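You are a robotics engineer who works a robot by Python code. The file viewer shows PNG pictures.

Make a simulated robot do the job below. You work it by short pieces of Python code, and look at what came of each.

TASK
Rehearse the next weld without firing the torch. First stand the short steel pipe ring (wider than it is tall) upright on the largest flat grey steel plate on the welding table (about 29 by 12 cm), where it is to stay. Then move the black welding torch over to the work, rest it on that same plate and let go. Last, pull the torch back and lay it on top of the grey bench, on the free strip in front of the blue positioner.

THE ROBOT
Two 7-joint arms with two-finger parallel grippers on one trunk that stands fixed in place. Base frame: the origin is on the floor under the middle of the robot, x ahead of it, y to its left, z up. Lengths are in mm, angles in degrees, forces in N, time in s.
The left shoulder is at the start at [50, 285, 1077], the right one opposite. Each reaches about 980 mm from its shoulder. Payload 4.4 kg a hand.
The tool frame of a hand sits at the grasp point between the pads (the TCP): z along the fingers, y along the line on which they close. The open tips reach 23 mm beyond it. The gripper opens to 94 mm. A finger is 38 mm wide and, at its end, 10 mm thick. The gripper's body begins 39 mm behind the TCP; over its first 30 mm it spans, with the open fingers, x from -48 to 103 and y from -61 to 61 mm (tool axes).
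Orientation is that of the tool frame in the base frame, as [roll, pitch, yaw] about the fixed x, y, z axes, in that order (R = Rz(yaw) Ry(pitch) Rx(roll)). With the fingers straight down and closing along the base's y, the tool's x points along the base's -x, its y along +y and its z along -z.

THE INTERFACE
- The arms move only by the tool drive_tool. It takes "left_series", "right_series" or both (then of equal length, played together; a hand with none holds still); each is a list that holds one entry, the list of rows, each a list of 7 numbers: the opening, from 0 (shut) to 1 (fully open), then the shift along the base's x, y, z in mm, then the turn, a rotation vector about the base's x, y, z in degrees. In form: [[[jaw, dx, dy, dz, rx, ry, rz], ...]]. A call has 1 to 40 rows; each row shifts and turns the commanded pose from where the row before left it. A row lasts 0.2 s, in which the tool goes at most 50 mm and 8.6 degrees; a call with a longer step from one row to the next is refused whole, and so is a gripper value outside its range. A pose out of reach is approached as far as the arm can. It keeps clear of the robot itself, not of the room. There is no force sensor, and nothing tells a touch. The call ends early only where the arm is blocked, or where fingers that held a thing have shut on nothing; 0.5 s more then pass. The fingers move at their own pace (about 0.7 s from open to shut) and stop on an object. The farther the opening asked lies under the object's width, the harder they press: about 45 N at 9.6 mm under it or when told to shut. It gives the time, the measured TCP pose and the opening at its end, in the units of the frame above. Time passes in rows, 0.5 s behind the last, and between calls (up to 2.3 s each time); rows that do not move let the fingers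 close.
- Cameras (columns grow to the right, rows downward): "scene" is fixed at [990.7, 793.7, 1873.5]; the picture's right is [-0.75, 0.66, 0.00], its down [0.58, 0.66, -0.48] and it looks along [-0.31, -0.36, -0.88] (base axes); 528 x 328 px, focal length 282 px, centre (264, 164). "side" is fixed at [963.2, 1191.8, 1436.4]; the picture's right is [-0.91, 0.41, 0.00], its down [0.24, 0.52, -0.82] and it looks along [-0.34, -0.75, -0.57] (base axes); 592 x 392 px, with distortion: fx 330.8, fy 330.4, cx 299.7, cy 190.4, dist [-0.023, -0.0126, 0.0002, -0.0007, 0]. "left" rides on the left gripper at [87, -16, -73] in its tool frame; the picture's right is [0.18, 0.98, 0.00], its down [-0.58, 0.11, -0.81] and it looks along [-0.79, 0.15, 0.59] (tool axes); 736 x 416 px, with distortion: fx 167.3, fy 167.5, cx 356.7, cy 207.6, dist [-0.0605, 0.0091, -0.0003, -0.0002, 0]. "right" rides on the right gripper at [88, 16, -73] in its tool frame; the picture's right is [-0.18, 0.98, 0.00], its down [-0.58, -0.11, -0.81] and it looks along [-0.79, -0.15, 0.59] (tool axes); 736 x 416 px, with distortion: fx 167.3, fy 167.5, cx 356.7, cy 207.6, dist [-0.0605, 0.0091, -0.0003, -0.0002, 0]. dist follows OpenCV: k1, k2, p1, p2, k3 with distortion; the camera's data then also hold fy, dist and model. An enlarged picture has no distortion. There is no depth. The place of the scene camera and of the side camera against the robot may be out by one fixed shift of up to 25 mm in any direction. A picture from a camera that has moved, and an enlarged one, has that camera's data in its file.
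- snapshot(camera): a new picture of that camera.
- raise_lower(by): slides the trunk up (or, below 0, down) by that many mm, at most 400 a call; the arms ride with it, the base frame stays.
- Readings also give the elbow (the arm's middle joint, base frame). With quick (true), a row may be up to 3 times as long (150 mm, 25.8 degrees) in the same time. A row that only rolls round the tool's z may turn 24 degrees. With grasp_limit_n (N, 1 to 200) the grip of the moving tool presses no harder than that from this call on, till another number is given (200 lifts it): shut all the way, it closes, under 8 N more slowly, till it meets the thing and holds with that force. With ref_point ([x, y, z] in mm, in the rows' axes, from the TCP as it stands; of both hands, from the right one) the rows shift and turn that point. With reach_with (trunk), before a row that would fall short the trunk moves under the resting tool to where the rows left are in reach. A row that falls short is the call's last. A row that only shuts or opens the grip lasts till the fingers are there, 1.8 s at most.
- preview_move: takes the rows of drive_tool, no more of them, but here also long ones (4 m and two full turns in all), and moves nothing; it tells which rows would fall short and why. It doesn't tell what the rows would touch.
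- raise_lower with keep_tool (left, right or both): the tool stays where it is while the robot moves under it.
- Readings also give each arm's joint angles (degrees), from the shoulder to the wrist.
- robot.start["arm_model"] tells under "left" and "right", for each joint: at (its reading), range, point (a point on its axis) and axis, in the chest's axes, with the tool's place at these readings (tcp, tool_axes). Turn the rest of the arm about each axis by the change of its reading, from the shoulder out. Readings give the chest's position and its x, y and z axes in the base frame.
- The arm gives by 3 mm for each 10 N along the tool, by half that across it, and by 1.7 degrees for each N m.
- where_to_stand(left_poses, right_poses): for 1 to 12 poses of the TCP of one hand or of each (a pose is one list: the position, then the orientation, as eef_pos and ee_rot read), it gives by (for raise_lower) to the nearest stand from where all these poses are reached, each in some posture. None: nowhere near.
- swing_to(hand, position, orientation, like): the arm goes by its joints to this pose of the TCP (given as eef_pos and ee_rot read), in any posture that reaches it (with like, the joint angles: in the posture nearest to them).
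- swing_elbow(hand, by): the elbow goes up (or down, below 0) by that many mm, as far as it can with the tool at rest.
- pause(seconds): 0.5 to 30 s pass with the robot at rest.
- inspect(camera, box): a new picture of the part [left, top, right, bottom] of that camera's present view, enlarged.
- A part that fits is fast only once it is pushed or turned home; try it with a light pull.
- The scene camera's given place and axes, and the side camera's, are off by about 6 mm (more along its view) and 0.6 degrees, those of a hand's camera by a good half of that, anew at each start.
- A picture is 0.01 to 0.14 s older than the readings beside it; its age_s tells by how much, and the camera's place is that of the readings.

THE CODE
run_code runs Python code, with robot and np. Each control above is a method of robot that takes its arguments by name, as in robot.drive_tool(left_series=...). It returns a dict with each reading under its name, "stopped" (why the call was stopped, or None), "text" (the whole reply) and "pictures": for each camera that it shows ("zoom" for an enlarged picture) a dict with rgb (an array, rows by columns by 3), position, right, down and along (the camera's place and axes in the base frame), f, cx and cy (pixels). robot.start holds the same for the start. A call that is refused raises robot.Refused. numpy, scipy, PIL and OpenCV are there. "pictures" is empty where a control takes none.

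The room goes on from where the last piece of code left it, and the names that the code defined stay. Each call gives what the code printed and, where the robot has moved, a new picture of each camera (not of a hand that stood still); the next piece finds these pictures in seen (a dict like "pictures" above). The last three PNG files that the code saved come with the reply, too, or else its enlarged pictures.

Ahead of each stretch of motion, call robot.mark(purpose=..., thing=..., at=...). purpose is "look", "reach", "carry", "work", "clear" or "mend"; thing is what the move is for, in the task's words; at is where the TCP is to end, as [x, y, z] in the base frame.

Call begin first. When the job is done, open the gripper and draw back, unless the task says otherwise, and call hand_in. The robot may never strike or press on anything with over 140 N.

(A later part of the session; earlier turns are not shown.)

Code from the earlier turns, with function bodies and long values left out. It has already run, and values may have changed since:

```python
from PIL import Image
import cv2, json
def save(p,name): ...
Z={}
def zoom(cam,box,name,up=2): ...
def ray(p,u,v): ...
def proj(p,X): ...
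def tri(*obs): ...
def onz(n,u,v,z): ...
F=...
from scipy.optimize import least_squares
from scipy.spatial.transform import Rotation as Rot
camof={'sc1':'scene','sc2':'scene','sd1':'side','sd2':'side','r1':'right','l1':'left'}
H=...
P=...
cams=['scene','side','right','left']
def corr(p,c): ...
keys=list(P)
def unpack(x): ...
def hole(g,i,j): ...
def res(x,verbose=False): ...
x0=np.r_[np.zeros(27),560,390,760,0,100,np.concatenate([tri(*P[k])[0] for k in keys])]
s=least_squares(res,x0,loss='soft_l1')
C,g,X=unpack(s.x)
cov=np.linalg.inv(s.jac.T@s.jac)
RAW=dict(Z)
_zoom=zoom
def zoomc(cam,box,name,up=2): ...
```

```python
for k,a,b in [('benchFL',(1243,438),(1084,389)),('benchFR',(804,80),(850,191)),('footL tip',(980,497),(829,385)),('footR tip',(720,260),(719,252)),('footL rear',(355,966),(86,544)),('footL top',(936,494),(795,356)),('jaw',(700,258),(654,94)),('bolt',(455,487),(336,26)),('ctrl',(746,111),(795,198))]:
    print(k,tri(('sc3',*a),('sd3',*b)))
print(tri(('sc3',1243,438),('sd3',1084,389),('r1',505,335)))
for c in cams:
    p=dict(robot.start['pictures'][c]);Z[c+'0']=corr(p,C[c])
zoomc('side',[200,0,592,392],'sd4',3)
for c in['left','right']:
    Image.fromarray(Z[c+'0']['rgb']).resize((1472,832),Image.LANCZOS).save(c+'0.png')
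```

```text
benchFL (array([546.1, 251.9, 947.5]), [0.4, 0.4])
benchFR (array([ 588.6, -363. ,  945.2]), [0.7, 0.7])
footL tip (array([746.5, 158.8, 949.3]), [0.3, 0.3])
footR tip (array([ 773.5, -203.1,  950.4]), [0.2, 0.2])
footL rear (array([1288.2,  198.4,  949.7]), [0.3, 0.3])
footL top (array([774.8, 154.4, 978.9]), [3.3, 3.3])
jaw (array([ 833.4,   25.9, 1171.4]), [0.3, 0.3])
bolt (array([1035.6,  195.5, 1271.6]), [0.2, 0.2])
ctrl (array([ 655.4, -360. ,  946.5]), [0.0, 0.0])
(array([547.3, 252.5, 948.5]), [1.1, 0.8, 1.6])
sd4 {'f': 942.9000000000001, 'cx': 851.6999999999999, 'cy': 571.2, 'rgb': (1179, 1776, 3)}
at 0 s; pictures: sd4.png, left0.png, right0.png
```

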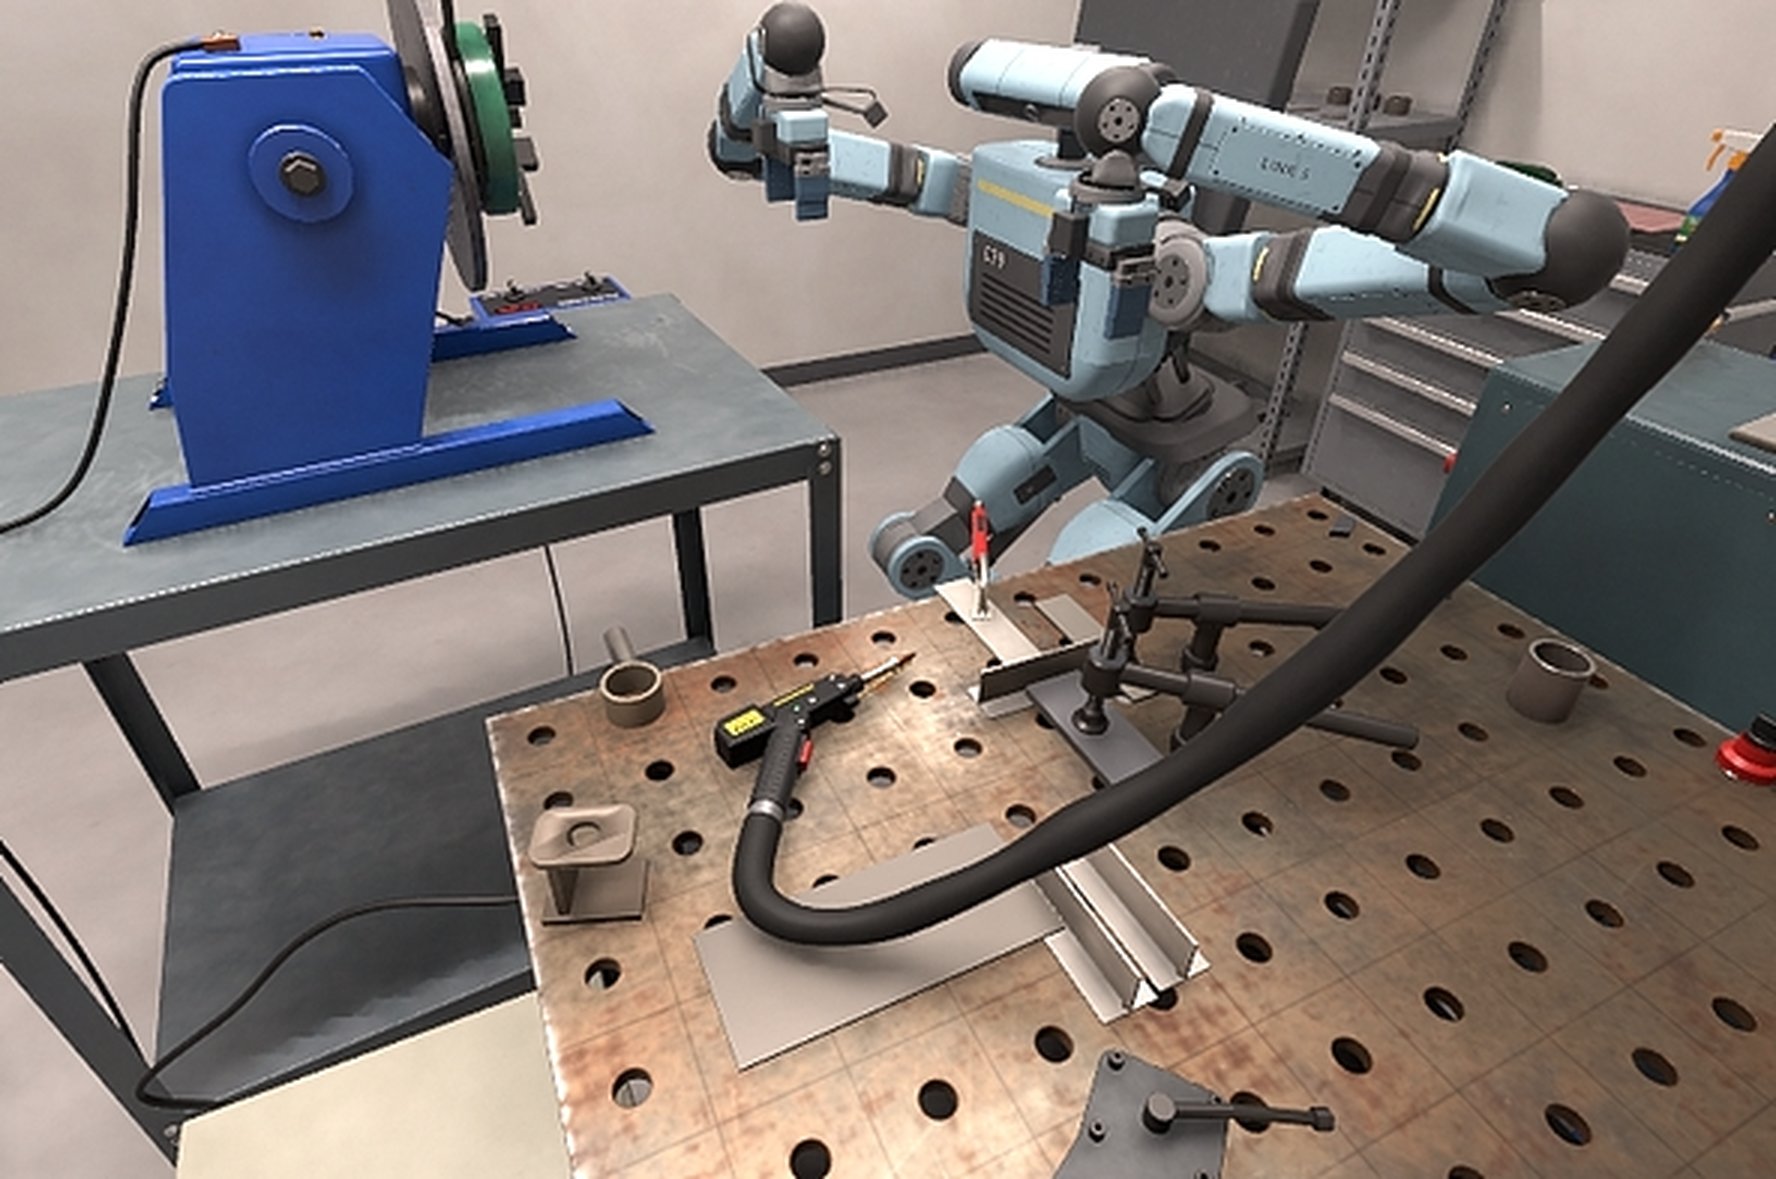

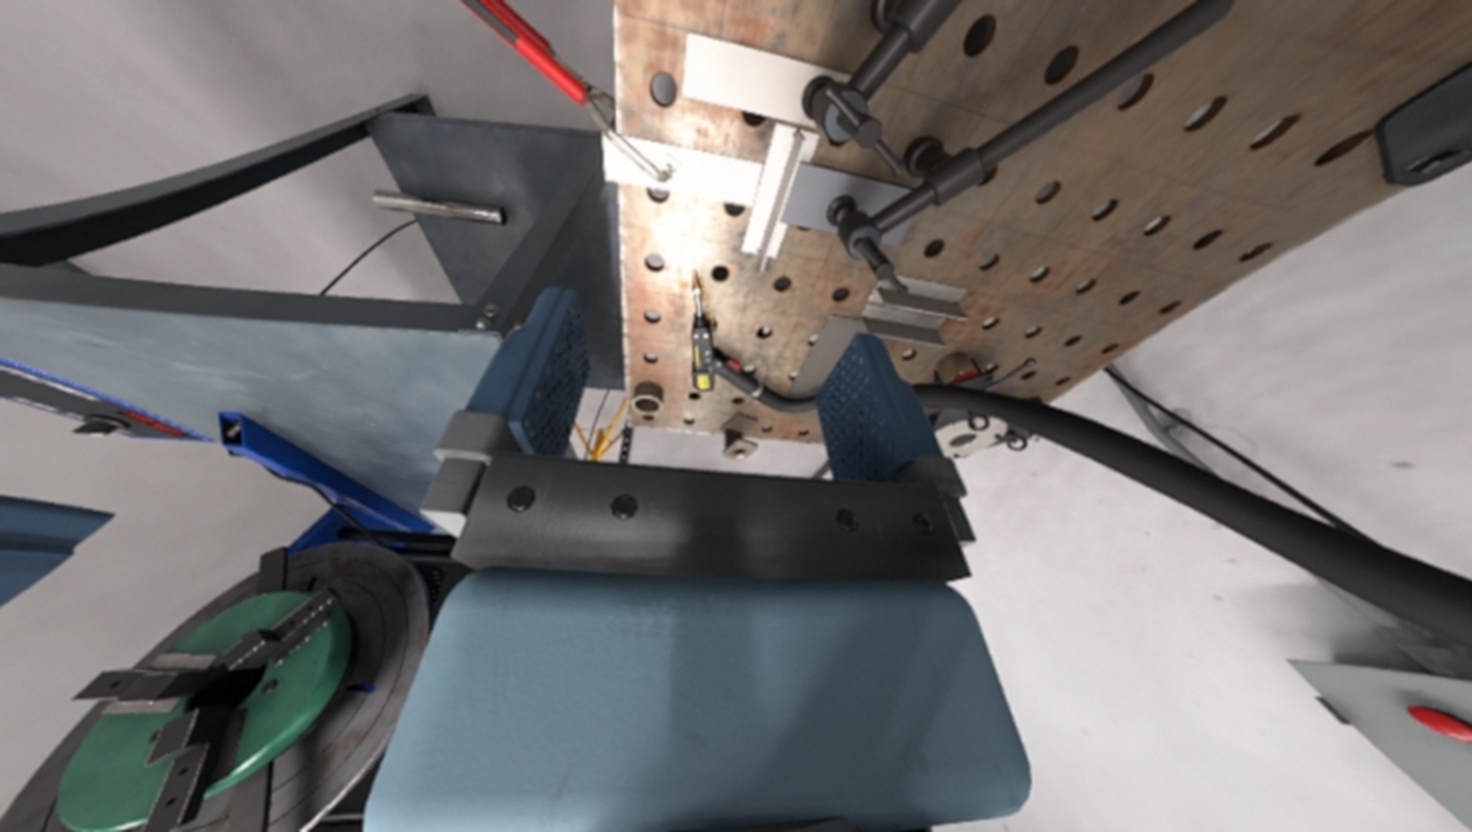

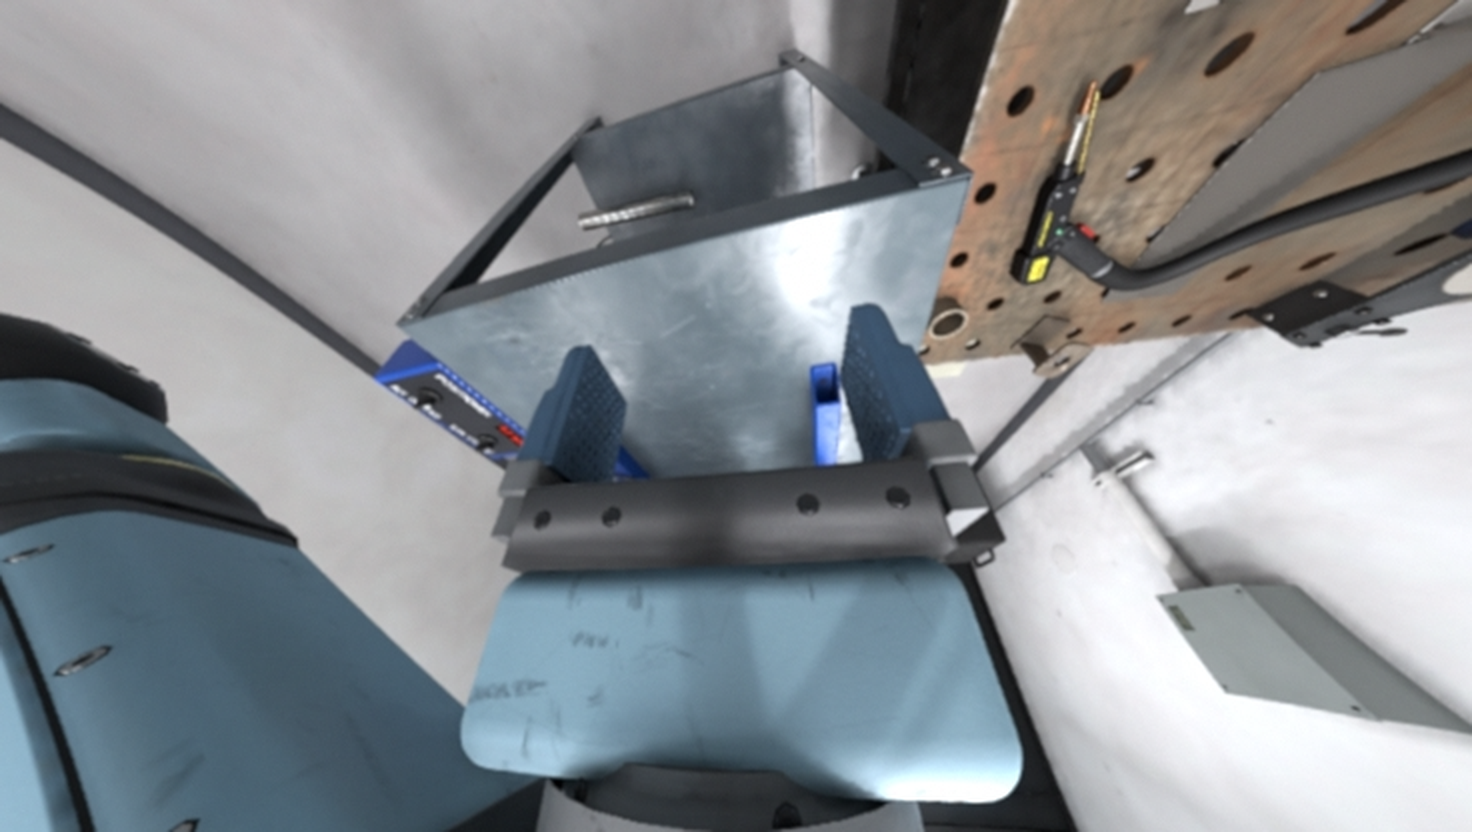

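```python
from scipy.interpolate import splprep,splev
def dense(pts,n=400):
    pts=np.array(pts,float);t,u=splprep(pts.T,s=0,k=min(3,len(pts)-1));return np.array(splev(np.linspace(0,1,n),t)).T
hs=[(497,510),(503,560),(509,601),(519,650),(543,698),(590,717),(650,707),(720,681),(790,648),(850,615),(950,574),(1050,528),(1150,477),(1250,435),(1350,393),(1450,345),(1570,288)]
hd=dense([(787,735),(776,775),(765,808),(752,865),(770,912),(830,928),(900,915),(980,884),(1060,837),(1150,790),(1250,725),(1350,640),(1450,545),(1550,445),(1650,330),(1765,190)])
hl=dense(np.array([(925,397),(970,401),(1030,415),(1100,443),(1200,494),(1300,545),(1400,590),(1465,615)])/2)
hr=dense([(770,490),(830,535),(880,558),(940,560),(1020,535),(1100,500),(1200,455),(1300,420),(1400,385),(1465,365)])
def match(n1,pt,n2,curve):
    best=None
    for q in curve:
        X,e=tri((n1,*pt),(n2,*q))
        o,d=ray(Z[n1],*pt);o2,d2=ray(Z[n2],*q);nn=np.cross(d,d2);e=abs((o-o2)@nn)/np.linalg.norm(nn)
        if X[2]>700 and (best is None or e<best[1]):best=(X,round(e,1))
    return best
for p in hs:
    print(p,match('sc4',p,'sd4',hd),match('sc4',p,'r1',hr),match('sc4',p,'left0',hl))
print('objects')
for k,a,b in [('plier top',(571,68),(978,505)),('clamp1 screw top',(817,325),(1117,618)),('clamp1 bar',(803,300),(1113,583)),('clamp2 top',(827,215),(1150,545)),('clamp2 bar',(808,186),(1141,528)),('clamp arm end',(1078,368),(1415,738)),('stand top',(378,712),(584,833)),('T end',(660,385),(981,671)),('pipe2',(1190,213),(1562,658))]:
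    print(k,tri(('sc4',*a),('sd4',*b)))
print('T web',tri(('sc2',768,355),('sd2',974,440)),tri(('sc2',819,293),('sd2',1087,374)),tri(('sc2',718,407),('sd2',896,535)), onz('sd2',818,338,755))
print('ring',[onz('sc1',u,v,788) for u,v in[(72,436),(241,436),(156,357),(156,516),(85,436),(227,436)]])
for n,(u,v),z in [('body top-left front',(668,247),783),('body top-left rear',(530,415),783),('body bottom front',(730,297),783),('body bottom rear',(647,405),783),('front',(692,237),783),('front2',(728,266),783),('rear1',(506,416),787),('rear2',(441,497),787),('rear3',(444,531),787),('rear4',(508,578),787),('rear5',(592,478),787),('wire blk',(748,287),772),('wire blk',(762,297),772),('wire blk',(740,325),772),('trig1',(696,487),774),('trig2',(704,560),774),('neck',(667,408),785),('neck',(673,462),785),('neck',(577,415),785)]:
    print(n,onz('sc1',u,v,z))
```

```text
(497, 510) (array([733.6, 546.3, 774.9]), np.float64(0.3)) (array([735.4, 549.8, 786.7]), np.float64(2.5)) (array([663. , 680.9, 951.3]), np.float64(289.2))
(503, 560) (array([761. , 586.8, 770.3]), np.float64(1.0)) (array([757.3, 584. , 753.7]), np.float64(2.2)) (array([684.3, 710. , 928.1]), np.float64(285.0))
(509, 601) (array([783.6, 620.4, 771.4]), np.float64(0.4)) (array([775.2, 613. , 726.1]), np.float64(0.9)) (array([701.6, 734.3, 908.8]), np.float64(280.6))
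(519, 650) (array([807.7, 661. , 774.1]), np.float64(0.3)) (array([805. , 658.9, 758.3]), np.float64(0.0)) (array([721.5, 764.4, 885.2]), np.float64(272.9))
(543, 698) (array([821.3, 708.6, 786.2]), np.float64(0.6)) (array([819.5, 707.2, 771.4]), np.float64(0.2)) (array([736.9, 798.6, 860.1]), np.float64(253.3))
(590, 717) (array([824.6, 756.3, 927.1]), np.float64(0.1)) (array([799.8, 748.1, 779. ]), np.float64(0.3)) (array([731.3, 823.6, 846.5]), np.float64(213.5))
(650, 707) (array([755. , 778.1, 789. ]), np.float64(0.5)) (array([755.2, 778.2, 791.5]), np.float64(0.0)) (array([707.5, 835.7, 848.3]), np.float64(162.2))
(720, 681) (array([698.6, 804.3, 820.2]), np.float64(0.9)) (array([700.7, 804.2, 826.2]), np.float64(0.1)) (array([672.8, 840.8, 861.5]), np.float64(102.6))
(790, 648) (array([645.2, 825.3, 864.8]), np.float64(1.1)) (array([668.5, 809.8, 842.8]), np.float64(64.9)) (array([635.5, 840.9, 882.1]), np.float64(44.2))
(850, 615) (array([599.9, 839.5, 902. ]), np.float64(0.1)) (array([641. , 810. , 862.1]), np.float64(121.9)) (array([601.4, 839.2, 905.7]), np.float64(0.5))
(950, 574) (array([539.8, 869. , 966.8]), np.float64(0.5)) (array([604.3, 816.7, 894. ]), np.float64(209.5)) (array([539.3, 869. , 965.3]), np.float64(0.1))
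(1050, 528) (array([ 491.4,  891.7, 1041.2]), np.float64(0.9)) (array([571.6, 817.2, 933.5]), np.float64(292.1)) (array([ 490. ,  891.8, 1038. ]), np.float64(0.1))
(1150, 477) (array([ 451.8,  908.2, 1114.7]), np.float64(0.3)) (array([544. , 812.4, 978.1]), np.float64(368.6)) (array([ 453.5,  908. , 1117.6]), np.float64(0.2))
(1250, 435) (array([ 426.8,  925.4, 1184.6]), np.float64(0.5)) (array([ 525. ,  810.8, 1019.3]), np.float64(435.8)) (array([ 428.4,  925.2, 1186.9]), np.float64(0.0))
(1350, 393) (array([ 408.8,  939.5, 1249. ]), np.float64(0.5)) (array([ 511.4,  807.5, 1059.6]), np.float64(495.7)) (array([ 407.1,  938.8, 1221.1]), np.float64(36.3))
(1450, 345) (array([ 394.1,  948.9, 1309.1]), np.float64(0.0)) (array([ 501.3,  800.2, 1099.9]), np.float64(549.4)) (array([ 390.2,  947.1, 1242.2]), np.float64(92.5))
(1570, 288) (array([ 371.4,  956.3, 1355.9]), np.float64(14.9)) (array([ 494.6,  791.4, 1144.1]), np.float64(605.1)) (array([ 375. ,  955.7, 1267.7]), np.float64(153.5))
objects
plier top (array([285.7, 173.9, 748.1]), [2.5, 2.5])
clamp1 screw top (array([414.5, 637.8, 897.9]), [3.3, 3.3])
clamp1 bar (array([415.2, 617.8, 925.1]), [1.5, 1.5])
clamp2 top (array([324.1, 567.2, 917.1]), [1.6, 1.6])
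clamp2 bar (array([308.5, 531.5, 913.6]), [0.3, 0.3])
clamp arm end (array([208.2, 830.9, 826.1]), [1.0, 1.0])
stand top (array([942.4, 626.5, 825. ]), [0.5, 0.5])
T end (array([526.2, 565.8, 810.1]), [4.9, 4.9])
pipe2 (array([-52.3, 801.3, 813.1]), [0.0, 0.0])
T web (array([574.4, 905.6, 786.4]), [2.4, 2.4]) (array([519.8, 902.4, 789.9]), [1.4, 1.4]) (array([608.6, 909.1, 750.9]), [0.3, 0.3]) [588.5 827.8 755. ]
ring [array([880.2, 384.4, 788. ]), array([831.2, 427.2, 788. ]), array([836.3, 379.8, 788. ]), array([875.1, 431.2, 788. ]), array([876.4, 387.7, 788. ]), array([835.2, 423.6, 788. ])]
body top-left front [652.9 474.8 783. ]
body top-left rear [740.5 492.4 783. ]
body bottom front [648.6 507.1 783. ]
body bottom rear [703.5 519.3 783. ]
front [642.7 477.9 783. ]
front2 [640.3 496.7 783. ]
rear1 [748.7 487.8 787. ]
rear2 [788.5 496.4 787. ]
rear3 [796.2 507.5 787. ]
rear4 [789.7 537.4 787. ]
rear5 [740.  528.6 787. ]
wire blk [636.9 505.6 772. ]
wire blk [635.6 512.5 772. ]
wire blk [650.3 515.6 772. ]
trig1 [709.1 554.5 774. ]
trig2 [726.2 578.2 774. ]
neck [698.9 525.9 785. ]
neck [711.8 543.8 785. ]
neck [727.2 505.  785. ]
at 0 s; pictures: none, as the robot has not moved
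```

```python
zoomc('scene',[320,250,440,328],'sc5',2)
zoomc('side',[235,0,345,75],'sd5',2)
zoomc('right',[600,70,736,190],'r2',2)
print(tri(('sc2',779,517),('sd2',922,603)),tri(('sc2',779,611),('sd2',883,748)),tri(('sc2',842,573),('sd2',1010,705)))
def Rtool(yaw,tilt,roll=0):
    R0=np.diag([-1.,1,-1])
    return Rot.from_euler('z',yaw,degrees=True).as_matrix()@Rot.from_euler('x',roll,degrees=True).as_matrix()@Rot.from_euler('y',-tilt,degrees=True).as_matrix()@R0
def rpy(R):return Rot.from_matrix(R).as_euler('xyz',degrees=True)
print(Rtool(0,25))
st=robot.start
def cur(h='left'):
    return np.array(st[h+'_eef_pos'],float),Rot.from_euler('xyz',st[h+'_ee_rot'],degrees=True).as_matrix()
def longrows(poses,h='left',jaw=1):
    p,R=cur(h);rows=[]
    for q,Q in poses:
        rows.append([jaw,*(np.array(q)-p),*Rot.from_matrix(Q@R.T).as_rotvec(degrees=True)]);p,R=np.array(q,float),Q
    return [[[float(a) for a in r] for r in rows]]
poses=[([815,403,870],Rtool(5,25)),([856,405,783],Rtool(5,25)),([640,770,790],Rtool(40,25)),([675,495,780],Rtool(11,20)),([735,728,785],Rtool(18,20)),([650,10,985],Rtool(61,20))]
r=robot.preview_move(left_series=longrows(poses));print(r)
print(robot.where_to_stand(left_poses=[[*map(float,p),*map(float,rpy(R))] for p,R in poses]))
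```

```text
sc5 {'f': 2372.6, 'cx': -447.6, 'cy': -723.2, 'rgb': (656, 1056, 3)}
sd5 {'f': 3384.8, 'cx': 691.0, 'cy': 1971.0, 'rgb': (786, 1184, 3)}
r2 {'f': 1035.8, 'cx': -1285.4, 'cy': 944.4, 'rgb': (832, 1472, 3)}
(array([655.5, 965.5, 832.1]), [0.1, 0.1]) (array([694.2, 997.3, 832. ]), [0.1, 0.1]) (array([ 655.3, 1006.4,  842.7]), [0.3, 0.3])
[[-0.91  0.    0.42]
 [ 0.    1.    0.  ]
 [-0.42  0.   -0.91]]
{'stopped': None, 'text': 'left hand would fall short: row 1, 2, 3, 5, 6 (row 1: joint 1, 2 at its end (1 is at the shoulder); short by 25.0 mm and 1.0 degrees; another posture of the arm reaches the last pose; with reach_with the robot looks for a place from which the rows are in reach)', 'left hand would fall short': 'row 1, 2, 3, 5, 6 (row 1: joint 1, 2 at its end (1 is at the shoulder); short by 25.0 mm and 1.0 degrees; another posture of the arm reaches the last pose; with reach_with the robot looks for a place from which the rows are in reach)', 'pictures': {}}
{'stopped': None, 'text': 'by: 0.0', 'by': 0.0, 'pictures': {}}
at 0 s; pictures: scene, side, sc5.png, sd5.png, r2.png
```

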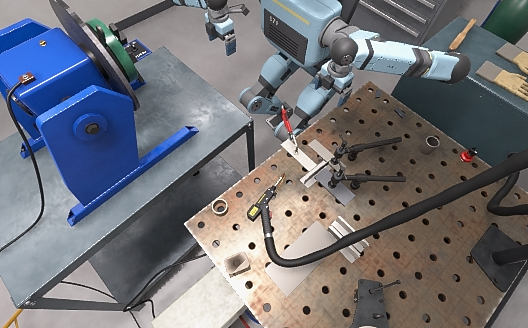

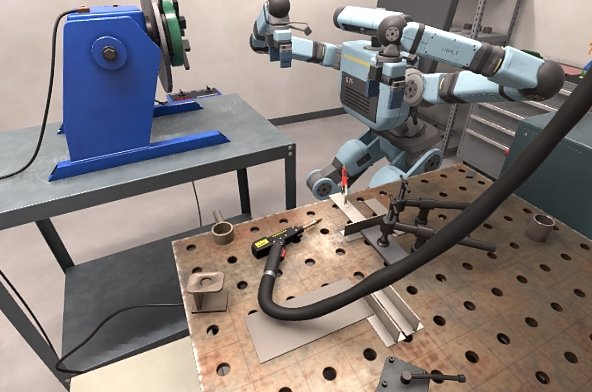

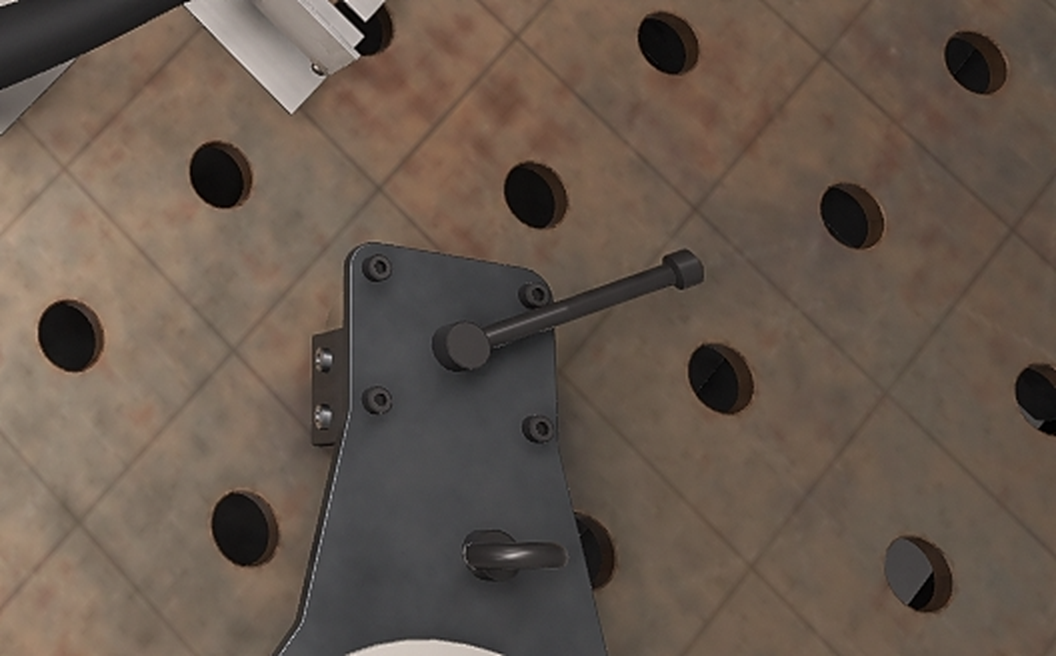

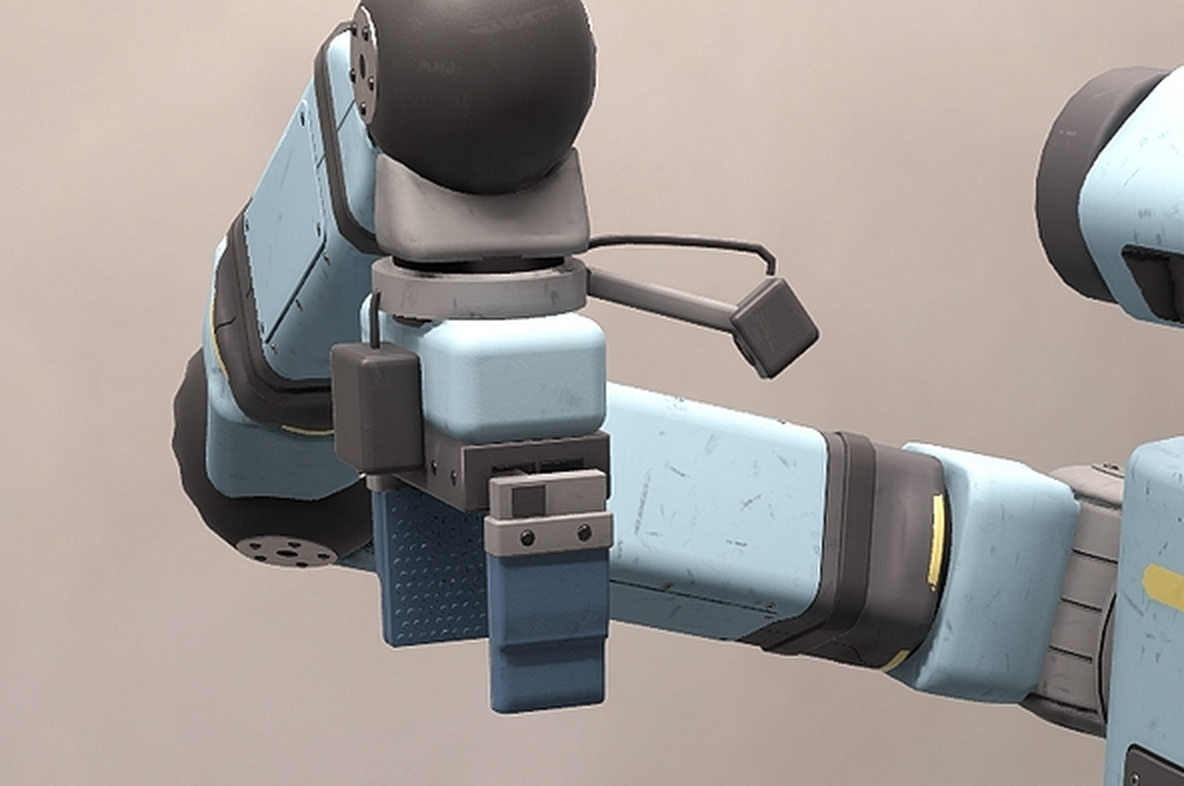

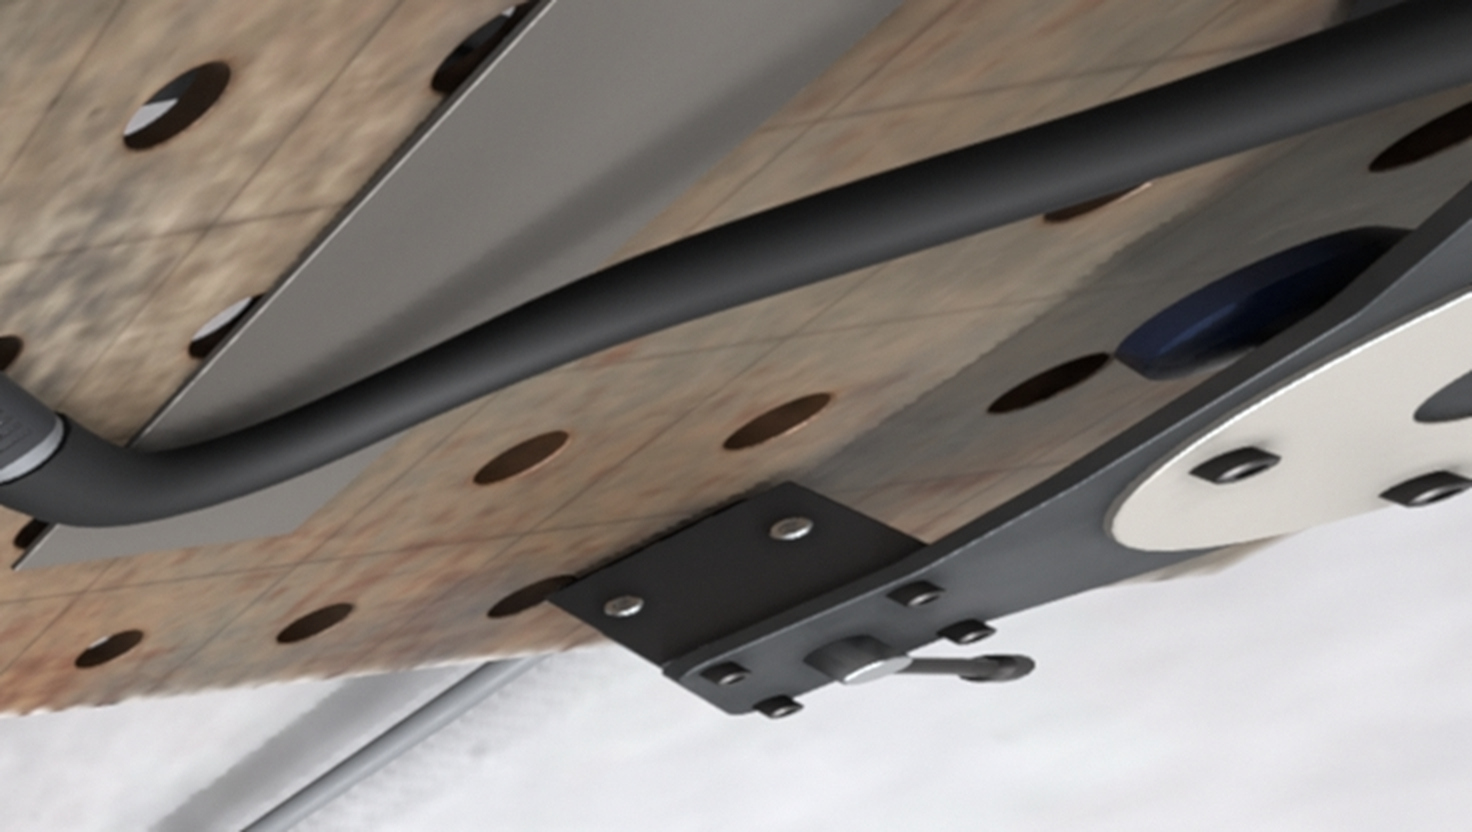

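```python
AM=robot.start['arm_model']
def fk(q,h='left',cz=1077.2):
    m=AM[h];R=np.eye(3);t=np.zeros(3);pts=[]
    for i in range(7):
        p=np.array(m['point'][i]);a=np.array(m['axis'][i]);a=a/np.linalg.norm(a)
        pts.append(R@p+t)
        Ri=Rot.from_rotvec(a*np.radians(q[i]-m['at'][i])).as_matrix()
        t=t+R@(p-Ri@p);R=R@Ri
    off=np.array([0,0,cz])
    return R@np.array(m['tcp'])+t+off,R@np.array(m['tool_axes']).T,np.array(pts)+off
def ik(p,R,q0,h='left',cz=1077.2,w=0.02,fix=None):
    rg=np.array(AM[h]['range']);q0=np.clip(np.array(q0,float),rg[:,0]+1.1,rg[:,1]-1.1)
    def f(q):
        a,B,pts=fk(q,h,cz)
        r=np.r_[a-p,5*Rot.from_matrix(B@R.T).as_rotvec(degrees=True),w*(q-q0)]
        if fix is not None:r=np.r_[r,fix(q,pts)]
        return r
    s=least_squares(f,q0,bounds=(rg[:,0]+1,rg[:,1]-1),max_nfev=60)
    return s.x,np.linalg.norm(s.fun[:6])
q0=np.array(st['left_joint angles'])
rng=np.random.default_rng(0)
for p,R in [poses[1],poses[2],poses[5]]:
    print(p);out=[]
    for j3 in range(-140,141,20):
        for s6 in(-1,):
            q,e=ik(np.array(p),R,[70,30,j3,40,90,s6*60,0],fix=lambda q,pts:(q[2]-j3))
            print('  ',q.round(0),round(e,1),fk(q)[2][3].round(0))
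```

```text
[856, 405, 783]
   [  97.   25. -140.   50.  118.  -38.   23.] 0.0 [ 434.  452. 1110.]
   [  91.   30. -120.   50.   99.  -45.   27.] 0.0 [ 422.  481. 1072.]
   [  83.   33. -100.   50.   83.  -53.   27.] 0.0 [ 411.  494. 1028.]
   [ 75.  33. -80.  50.  69. -60.  25.] 0.0 [403. 494. 983.]
   [ 67.  30. -60.  50.  55. -66.  21.] 0.0 [396. 481. 939.]
   [ 60.  25. -40.  50.  40. -72.  15.] 0.0 [392. 452. 899.]
   [ 56.  18. -20.  50.  24. -77.   8.] 0.0 [392. 409. 867.]
   [ 54.   9.  -0.  50.   6. -79.  -1.] 0.0 [398. 354. 851.]
   [ 56.   1.  20.  50. -12. -79. -11.] 0.0 [408. 296. 856.]
   [ 60.  -7.  40.  50. -29. -75. -20.] 0.0 [421. 246. 882.]
   [ 67. -12.  60.  50. -46. -70. -27.] 0.0 [434. 211. 923.]
   [ 75. -15.  80.  50. -62. -63. -33.] 0.0 [447. 194. 971.]
   [ 83. -15. 100.  50. 102.  55. 144.] 0.0 [ 457.  194. 1023.]
   [ 91. -12. 120.  50.  85.  47. 143.] 0.0 [ 464.  211. 1072.]
   [ 97.  -7. 140.  50.  64.  38. 147.] 0.0 [ 467.  246. 1115.]
[640, 770, 790]
   [ 107.   65. -140.   66.   93.  -42.   45.] 0.0 [ 236.  660. 1117.]
   [  95.   69. -120.   66.   84.  -48.   44.] 0.0 [ 219.  670. 1083.]
   [  82.   70. -100.   66.   77.  -54.   43.] 0.0 [ 208.  674. 1052.]
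   [ 69.  70. -80.  66.  71. -58.  42.] 0.0 [ 200.  674. 1022.]
   [ 56.  69. -60.  66.  64. -63.  39.] 0.0 [195. 670. 990.]
   [ 44.  65. -40.  66.  57. -68.  36.] 0.0 [193. 660. 951.]
   [ 36.  58. -20.  66.  46. -75.  31.] 0.0 [198. 638. 903.]
   [ 33.  47.  -0.  66.  31. -82.  21.] 0.0 [220. 593. 848.]
   [ 36.  34.  20.  66.  10. -87.   8.] 0.0 [267. 524. 808.]
   [ 44.  21.  40.  66. -12. -87.  -8.] 0.0 [330. 447. 809.]
   [ 55.  12.  60.  66. -33. -81. -22.] 0.0 [392. 387. 854.]
   [ 69.   7.  80.  66. -52. -71. -32.] 0.0 [437. 355. 929.]
   [ 82.   7. 100.  66. -70. -59. -40.] 0.0 [ 460.  355. 1017.]
   [ 95.  12. 120.  66.  90.  44. 137.] 0.0 [ 457.  387. 1105.]
   [107.  21. 140.  66.  62.  30. 143.] 0.0 [ 426.  447. 1174.]
[650, 10, 985]
   [ 129.   -7. -140.   78.  129.  -68.  119.] 0.0 [ 383.  221. 1326.]
   [ 117.    3. -120.   78.  107.  -83.  127.] 0.0 [ 430.  291. 1257.]
   [ 103.    8. -100.   78.   89.  -98.  129.] 0.0 [ 459.  325. 1168.]
   [  89.    8.  -80.   78.   71. -112.  126.] 0.0 [ 469.  325. 1073.]
   [  86.    8.  -76.   79.   67. -114.  125.] 4.5 [ 468.  323. 1053.]
   [  85.    8.  -74.   79.   65. -114.  125.] 9.9 [ 468.  323. 1045.]
   [  84.    8.  -73.   79.   64. -114.  124.] 15.4 [ 467.  323. 1037.]
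   [  83.    8.  -71.   79.   62. -114.  123.] 21.0 [ 466.  323. 1029.]
   [  81.    8.  -69.   79.   60. -114.  122.] 26.9 [ 465.  322. 1021.]
   [  80.    7.  -67.   79.   59. -114.  121.] 33.0 [ 464.  321. 1012.]
   [  79.    7.  -65.   79.   56. -114.  120.] 39.3 [ 462.  319. 1002.]
   [  50.  -22.  -15.   78.  -26. -114.   71.] 94.7 [360. 123. 844.]
   [  50.  -22.  -15.   78.  -26. -114.   71.] 95.2 [361. 123. 845.]
   [  91.  -22.  146.    3.  163. -103.   80.] 270.6 [ 444.  138. 1064.]
   [  91.  -22.  146.    3.  163. -103.   80.] 270.6 [ 444.  138. 1064.]
at 0 s; pictures: none, as the robot has not moved
```

```python
Rg=Rtool(0,22)
pg=np.array([855.7,405.5,782.])
pre=pg-Rg[:,2]*75
print(pre)
for j3 in(-100,-110):
    q1,e=ik(pre,Rg,[85,30,j3,55,85,-55,27],fix=lambda q,pts:(q[2]-j3));print(q1,e)
    for s_ in np.linspace(0,1,11):
        a,B,pts=fk(q0+(q1-q0)*s_);print(a.round(0),B[:,2],pts[3].round(0),pts[5].round(0))
print(ik(pg,Rg,q1))
```

```text
[827.6  405.5  851.54]
[  88.91   38.27 -100.     59.8    85.68  -60.02   24.3 ] 0.001064679889393878
[ 359.  456. 1154.] [ 0.  0. -1.] [  43.  681. 1218.] [ 359.  456. 1316.]
[ 396.  502. 1128.] [ 0.07 -0.16 -0.98] [  41.  696. 1165.] [ 385.  529. 1287.]
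[ 437.  539. 1088.] [ 0.13 -0.29 -0.95] [  54.  704. 1114.] [ 415.  586. 1241.]
[ 483.  559. 1037.] [ 0.18 -0.39 -0.9 ] [  79.  704. 1068.] [ 454.  621. 1184.]
[533. 560. 983.] [ 0.2  -0.44 -0.87] [ 116.  698. 1030.] [ 500.  632. 1125.]
[585. 543. 930.] [ 0.21 -0.46 -0.86] [ 161.  684. 1003.] [ 550.  618. 1070.]
[636. 514. 885.] [ 0.21 -0.45 -0.87] [211. 664. 990.] [ 602.  586. 1026.]
[686. 479. 850.] [ 0.22 -0.39 -0.89] [262. 637. 990.] [651. 542. 995.]
[734. 445. 830.] [ 0.24 -0.3  -0.93] [ 312.  606. 1003.] [696. 493. 980.]
[780. 420. 829.] [ 0.29 -0.16 -0.94] [ 356.  569. 1030.] [734. 446. 982.]
[828. 405. 852.] [ 0.37  0.   -0.93] [ 392.  530. 1067.] [ 767.  405. 1002.]
[  93.71   37.26 -110.     59.8    92.58  -55.91   24.38] 0.001299301493674842
[ 359.  456. 1154.] [ 0.  0. -1.] [  43.  681. 1218.] [ 359.  456. 1316.]
[ 396.  501. 1124.] [ 0.06 -0.18 -0.98] [  41.  696. 1164.] [ 386.  531. 1283.]
[ 437.  535. 1081.] [ 0.12 -0.32 -0.94] [  54.  704. 1112.] [ 418.  587. 1233.]
[ 484.  550. 1028.] [ 0.16 -0.43 -0.89] [  81.  704. 1066.] [ 458.  619. 1172.]
[535. 546. 971.] [ 0.18 -0.49 -0.85] [ 120.  697. 1029.] [ 506.  625. 1110.]
[587. 524. 918.] [ 0.18 -0.51 -0.84] [ 167.  682. 1004.] [ 557.  607. 1053.]
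[638. 491. 872.] [ 0.18 -0.49 -0.85] [219. 661. 994.] [ 609.  571. 1009.]
[686. 455. 838.] [ 0.18 -0.43 -0.88] [271. 634. 998.] [656. 525. 980.]
[732. 425. 819.] [ 0.21 -0.33 -0.92] [ 320.  601. 1017.] [698. 478. 968.]
[779. 408. 822.] [ 0.27 -0.18 -0.95] [ 363.  565. 1049.] [735. 437. 975.]
[828. 405. 852.] [ 0.37  0.   -0.93] [ 395.  524. 1093.] [ 767.  405. 1002.]
(array([  86.14,   30.84, -108.49,   46.81,   94.94,  -51.76,   17.99]), np.float64(0.00403088052419548))
at 0 s; pictures: none, as the robot has not moved
```

```python
hose0=np.array([(784,620,771),(808,661,774),(821,709,778),(800,748,779),(755,778,790),(700,804,822),(645,825,865),(600,840,902),(540,869,967),(491,892,1041),(452,908,1115),(427,925,1185),(409,940,1249),(394,949,1309)],float)
hoseD=dense(hose0,200)
clamps=np.array([(414,638,905),(415,618,925),(420,680,915),(324,567,917),(308,531,914),(340,600,917)],float)
def segd(a,b,P_):
    t=np.clip((P_-a)@(b-a)/((b-a)@(b-a)),0,1);return np.linalg.norm(P_-(a+t[:,None]*(b-a)),axis=1).min()
for pre in([800,407,920.],[808,407,900.]):
    q1,e=ik(np.array(pre),Rg,[85,30,-100,55,85,-55,27],fix=lambda q,pts:(q[2]+105));print(q1,e)
    for s_ in np.linspace(0,1,11):
        a,B,pts=fk(q0+(q1-q0)*s_);print(a.round(0),B[:,2],pts[3].round(0),pts[5].round(0),round(min(segd(pts[3],pts[5],clamps),segd(pts[1],pts[3],clamps))))
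```

```text
[  97.73   42.61 -105.     68.6    88.82  -63.28   27.66] 0.0023762437830439943
[ 359.  456. 1154.] [ 0.  0. -1.] [  43.  681. 1218.] [ 359.  456. 1316.] 352
[ 391.  499. 1129.] [ 0.07 -0.15 -0.99] [  39.  695. 1168.] [ 380.  524. 1289.] 334
[ 427.  530. 1093.] [ 0.12 -0.28 -0.95] [  50.  703. 1119.] [ 407.  575. 1247.] 290
[ 470.  546. 1050.] [ 0.17 -0.37 -0.91] [  74.  705. 1076.] [ 443.  606. 1198.] 240
[ 517.  544. 1004.] [ 0.19 -0.43 -0.88] [ 110.  700. 1042.] [ 487.  614. 1147.] 191
[568. 526. 962.] [ 0.2  -0.45 -0.87] [ 154.  688. 1020.] [ 536.  600. 1103.] 149
[618. 497. 927.] [ 0.2  -0.44 -0.87] [ 203.  671. 1012.] [ 586.  569. 1068.] 117
[667. 464. 902.] [ 0.21 -0.39 -0.9 ] [ 253.  649. 1018.] [ 633.  527. 1047.] 107
[713. 434. 890.] [ 0.23 -0.3  -0.93] [ 299.  621. 1038.] [ 675.  482. 1040.] 119
[757. 414. 894.] [ 0.29 -0.17 -0.94] [ 340.  590. 1071.] [ 710.  440. 1047.] 152
[800. 407. 920.] [ 0.37 -0.   -0.93] [ 370.  555. 1115.] [ 739.  407. 1070.] 196
[  95.85   41.4  -105.     66.33   88.71  -61.7    26.86] 0.0020303573234188898
[ 359.  456. 1154.] [ 0.  0. -1.] [  43.  681. 1218.] [ 359.  456. 1316.] 352
[ 392.  499. 1128.] [ 0.07 -0.16 -0.98] [  40.  696. 1167.] [ 382.  525. 1288.] 333
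[ 430.  532. 1090.] [ 0.13 -0.29 -0.95] [  51.  704. 1118.] [ 410.  578. 1244.] 288
[ 473.  548. 1045.] [ 0.17 -0.38 -0.91] [  76.  705. 1074.] [ 447.  610. 1192.] 236
[522. 547. 997.] [ 0.19 -0.44 -0.88] [ 112.  699. 1039.] [ 491.  618. 1139.] 186
[573. 528. 951.] [ 0.2  -0.46 -0.86] [ 156.  687. 1016.] [ 541.  603. 1091.] 140
[624. 499. 913.] [ 0.2  -0.45 -0.87] [ 206.  669. 1006.] [ 591.  572. 1055.] 107
[672. 465. 886.] [ 0.21 -0.4  -0.89] [ 256.  645. 1011.] [ 639.  529. 1031.] 96
[719. 435. 872.] [ 0.23 -0.3  -0.93] [ 304.  617. 1030.] [ 681.  483. 1022.] 110
[764. 414. 875.] [ 0.29 -0.17 -0.94] [ 345.  584. 1062.] [ 717.  441. 1028.] 144
[808. 407. 900.] [ 0.37  0.   -0.93] [ 377.  548. 1105.] [ 747.  407. 1050.] 189
at 0 s; pictures: none, as the robot has not moved
```

```python
def show(r):
    global st
    st=r
    print(r['stopped'],r['t'],r['left_eef_pos'],r['left_ee_rot'],r['left_finger_gap'],r['left_joint angles'],r['left_elbow'],r['chest position'])
robot.mark(purpose='reach',thing='short steel pipe ring',at=[856,405,782])
r=robot.swing_to(hand='left',position=[800,407,920],orientation=[float(a) for a in rpy(Rg)],like=[97.7,42.6,-105,68.6,88.8,-63.3,27.7])
show(r)
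zoomc('left',[257,60,457,220],'l2',2)
```

```text
None 4.2 [801.5, 407.8, 920.4] [-180.0, 22.0, 180.0] 93.8 [95.9, 43.0, -101.6, 68.6, 86.6, -64.7, 27.7] [370.0, 557.2, 1107.4] [-0.1, 0.6, 1077.0]
l2 {'f': 819.2, 'cx': 733.8, 'cy': 769.8, 'rgb': (832, 1472, 3)}
at 4 s; pictures: scene, left, side, l2.png
```

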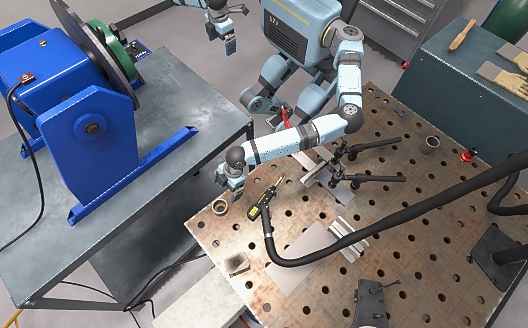

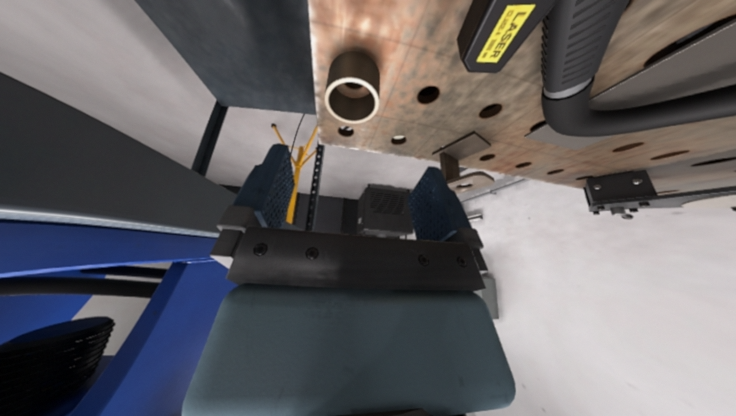

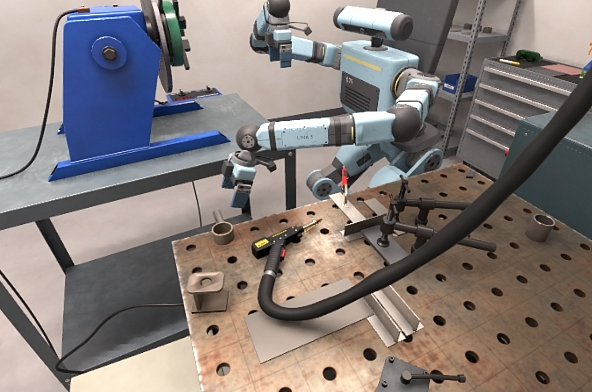

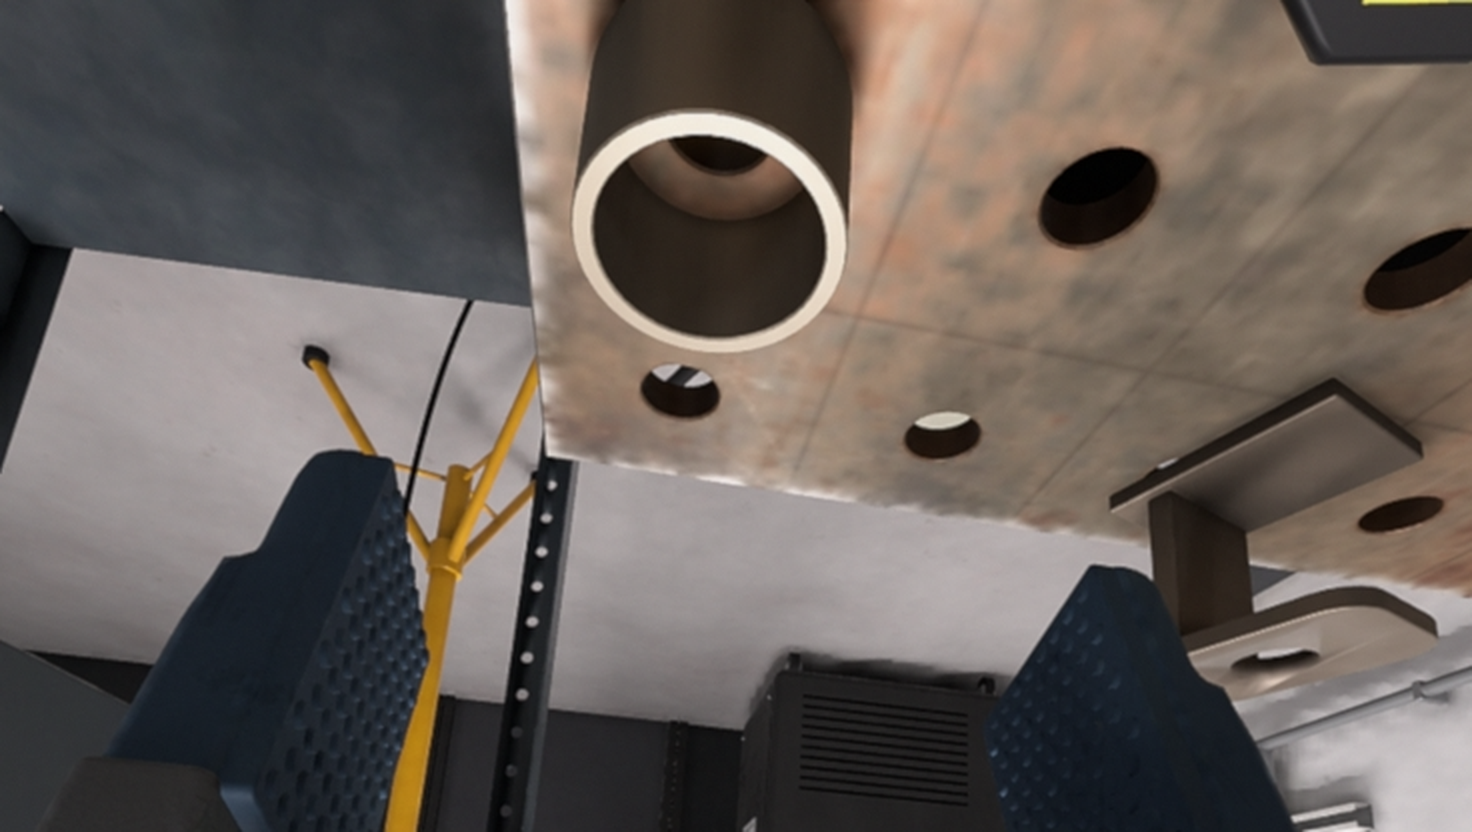

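```python
zoomc('left',[440,0,736,230],'l3',2)
zoomc('side',[200,140,300,230],'sd6',2)
zoomc('scene',[195,150,285,215],'sc6',2)
TP={'l1':(np.array(robot.start['left_eef_pos']),Rot.from_euler('xyz',robot.start['left_ee_rot'],degrees=True).as_matrix()),'l2':cur(),'l3':cur()}
for n in TP:
    p,R=TP[n];print(R.T@(RAW[n]['position']-p),R.T@RAW[n]['along'])
pts=np.array([onz('l2',u,v,788) for u,v in[(573,218),(700,112),(847,240),(722,352),(606,146),(812,156),(812,320),(617,308)]])
def circ(pts):
    s=least_squares(lambda c:np.hypot(pts[:,0]-c[0],pts[:,1]-c[1])-c[2],[*pts[:,:2].mean(0),30]);return s.x,s.fun
print(circ(pts))
for u,v,i,j in[(1099,197,3,1),(680,391,4,0),(942,435,4,1),(1401,514,4,3)]:print(onz('l2',u,v,749),hole(g,i,j))
p,R=cur()
for n in('l2','sd6','sc6'):
    print(n,[proj(Z[n],p+R@np.array(t)).round(0) for t in[(19,-47,23),(19,47,23),(-19,-47,23),(-19,47,23),(19,57,23),(-19,57,23)]])
```

```text
l3 {'f': 549.6, 'cx': 8.8, 'cy': 750.4, 'rgb': (832, 1472, 3)}
sd6 {'f': 2876.4, 'cx': 1024.8, 'cy': 439.4, 'rgb': (786, 1184, 3)}
sc6 {'f': 2847.2, 'cx': 770.2, 'cy': 141.2, 'rgb': (656, 1056, 3)}
[ 86.7 -15.  -71.1] [-0.79  0.15  0.59]
[ 89.64 -17.3  -73.1 ] [-0.79  0.15  0.59]
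[ 89.64 -17.3  -73.1 ] [-0.79  0.15  0.59]
(array([848.15, 400.72,  31.96]), array([ 0.38, -0.26, -0.25,  0.29,  0.02,  0.29,  0.02, -0.49]))
[844.9 500.3 749. ] [855.01 505.67 748.65]
[946.2 400.6 749. ] [955.83 405.84 748.65]
[944.5 500.4 749. ] [955.34 506.17 748.65]
[942.3 699.8 749. ] [954.34 706.82 748.65]
l2 [array([415., 468.]), array([1070.,  572.]), array([443., 664.]), array([966., 729.]), array([1131.,  581.]), array([1016.,  736.])]
sd6 [array([462., 421.]), array([538., 568.]), array([357., 409.]), array([426., 559.]), array([547., 585.]), array([434., 577.])]
sc6 [array([351., 289.]), array([504., 461.]), array([271., 328.]), array([426., 506.]), array([521., 480.]), array([443., 526.])]
at 4 s; pictures: l3.png, sd6.png, sc6.png
```

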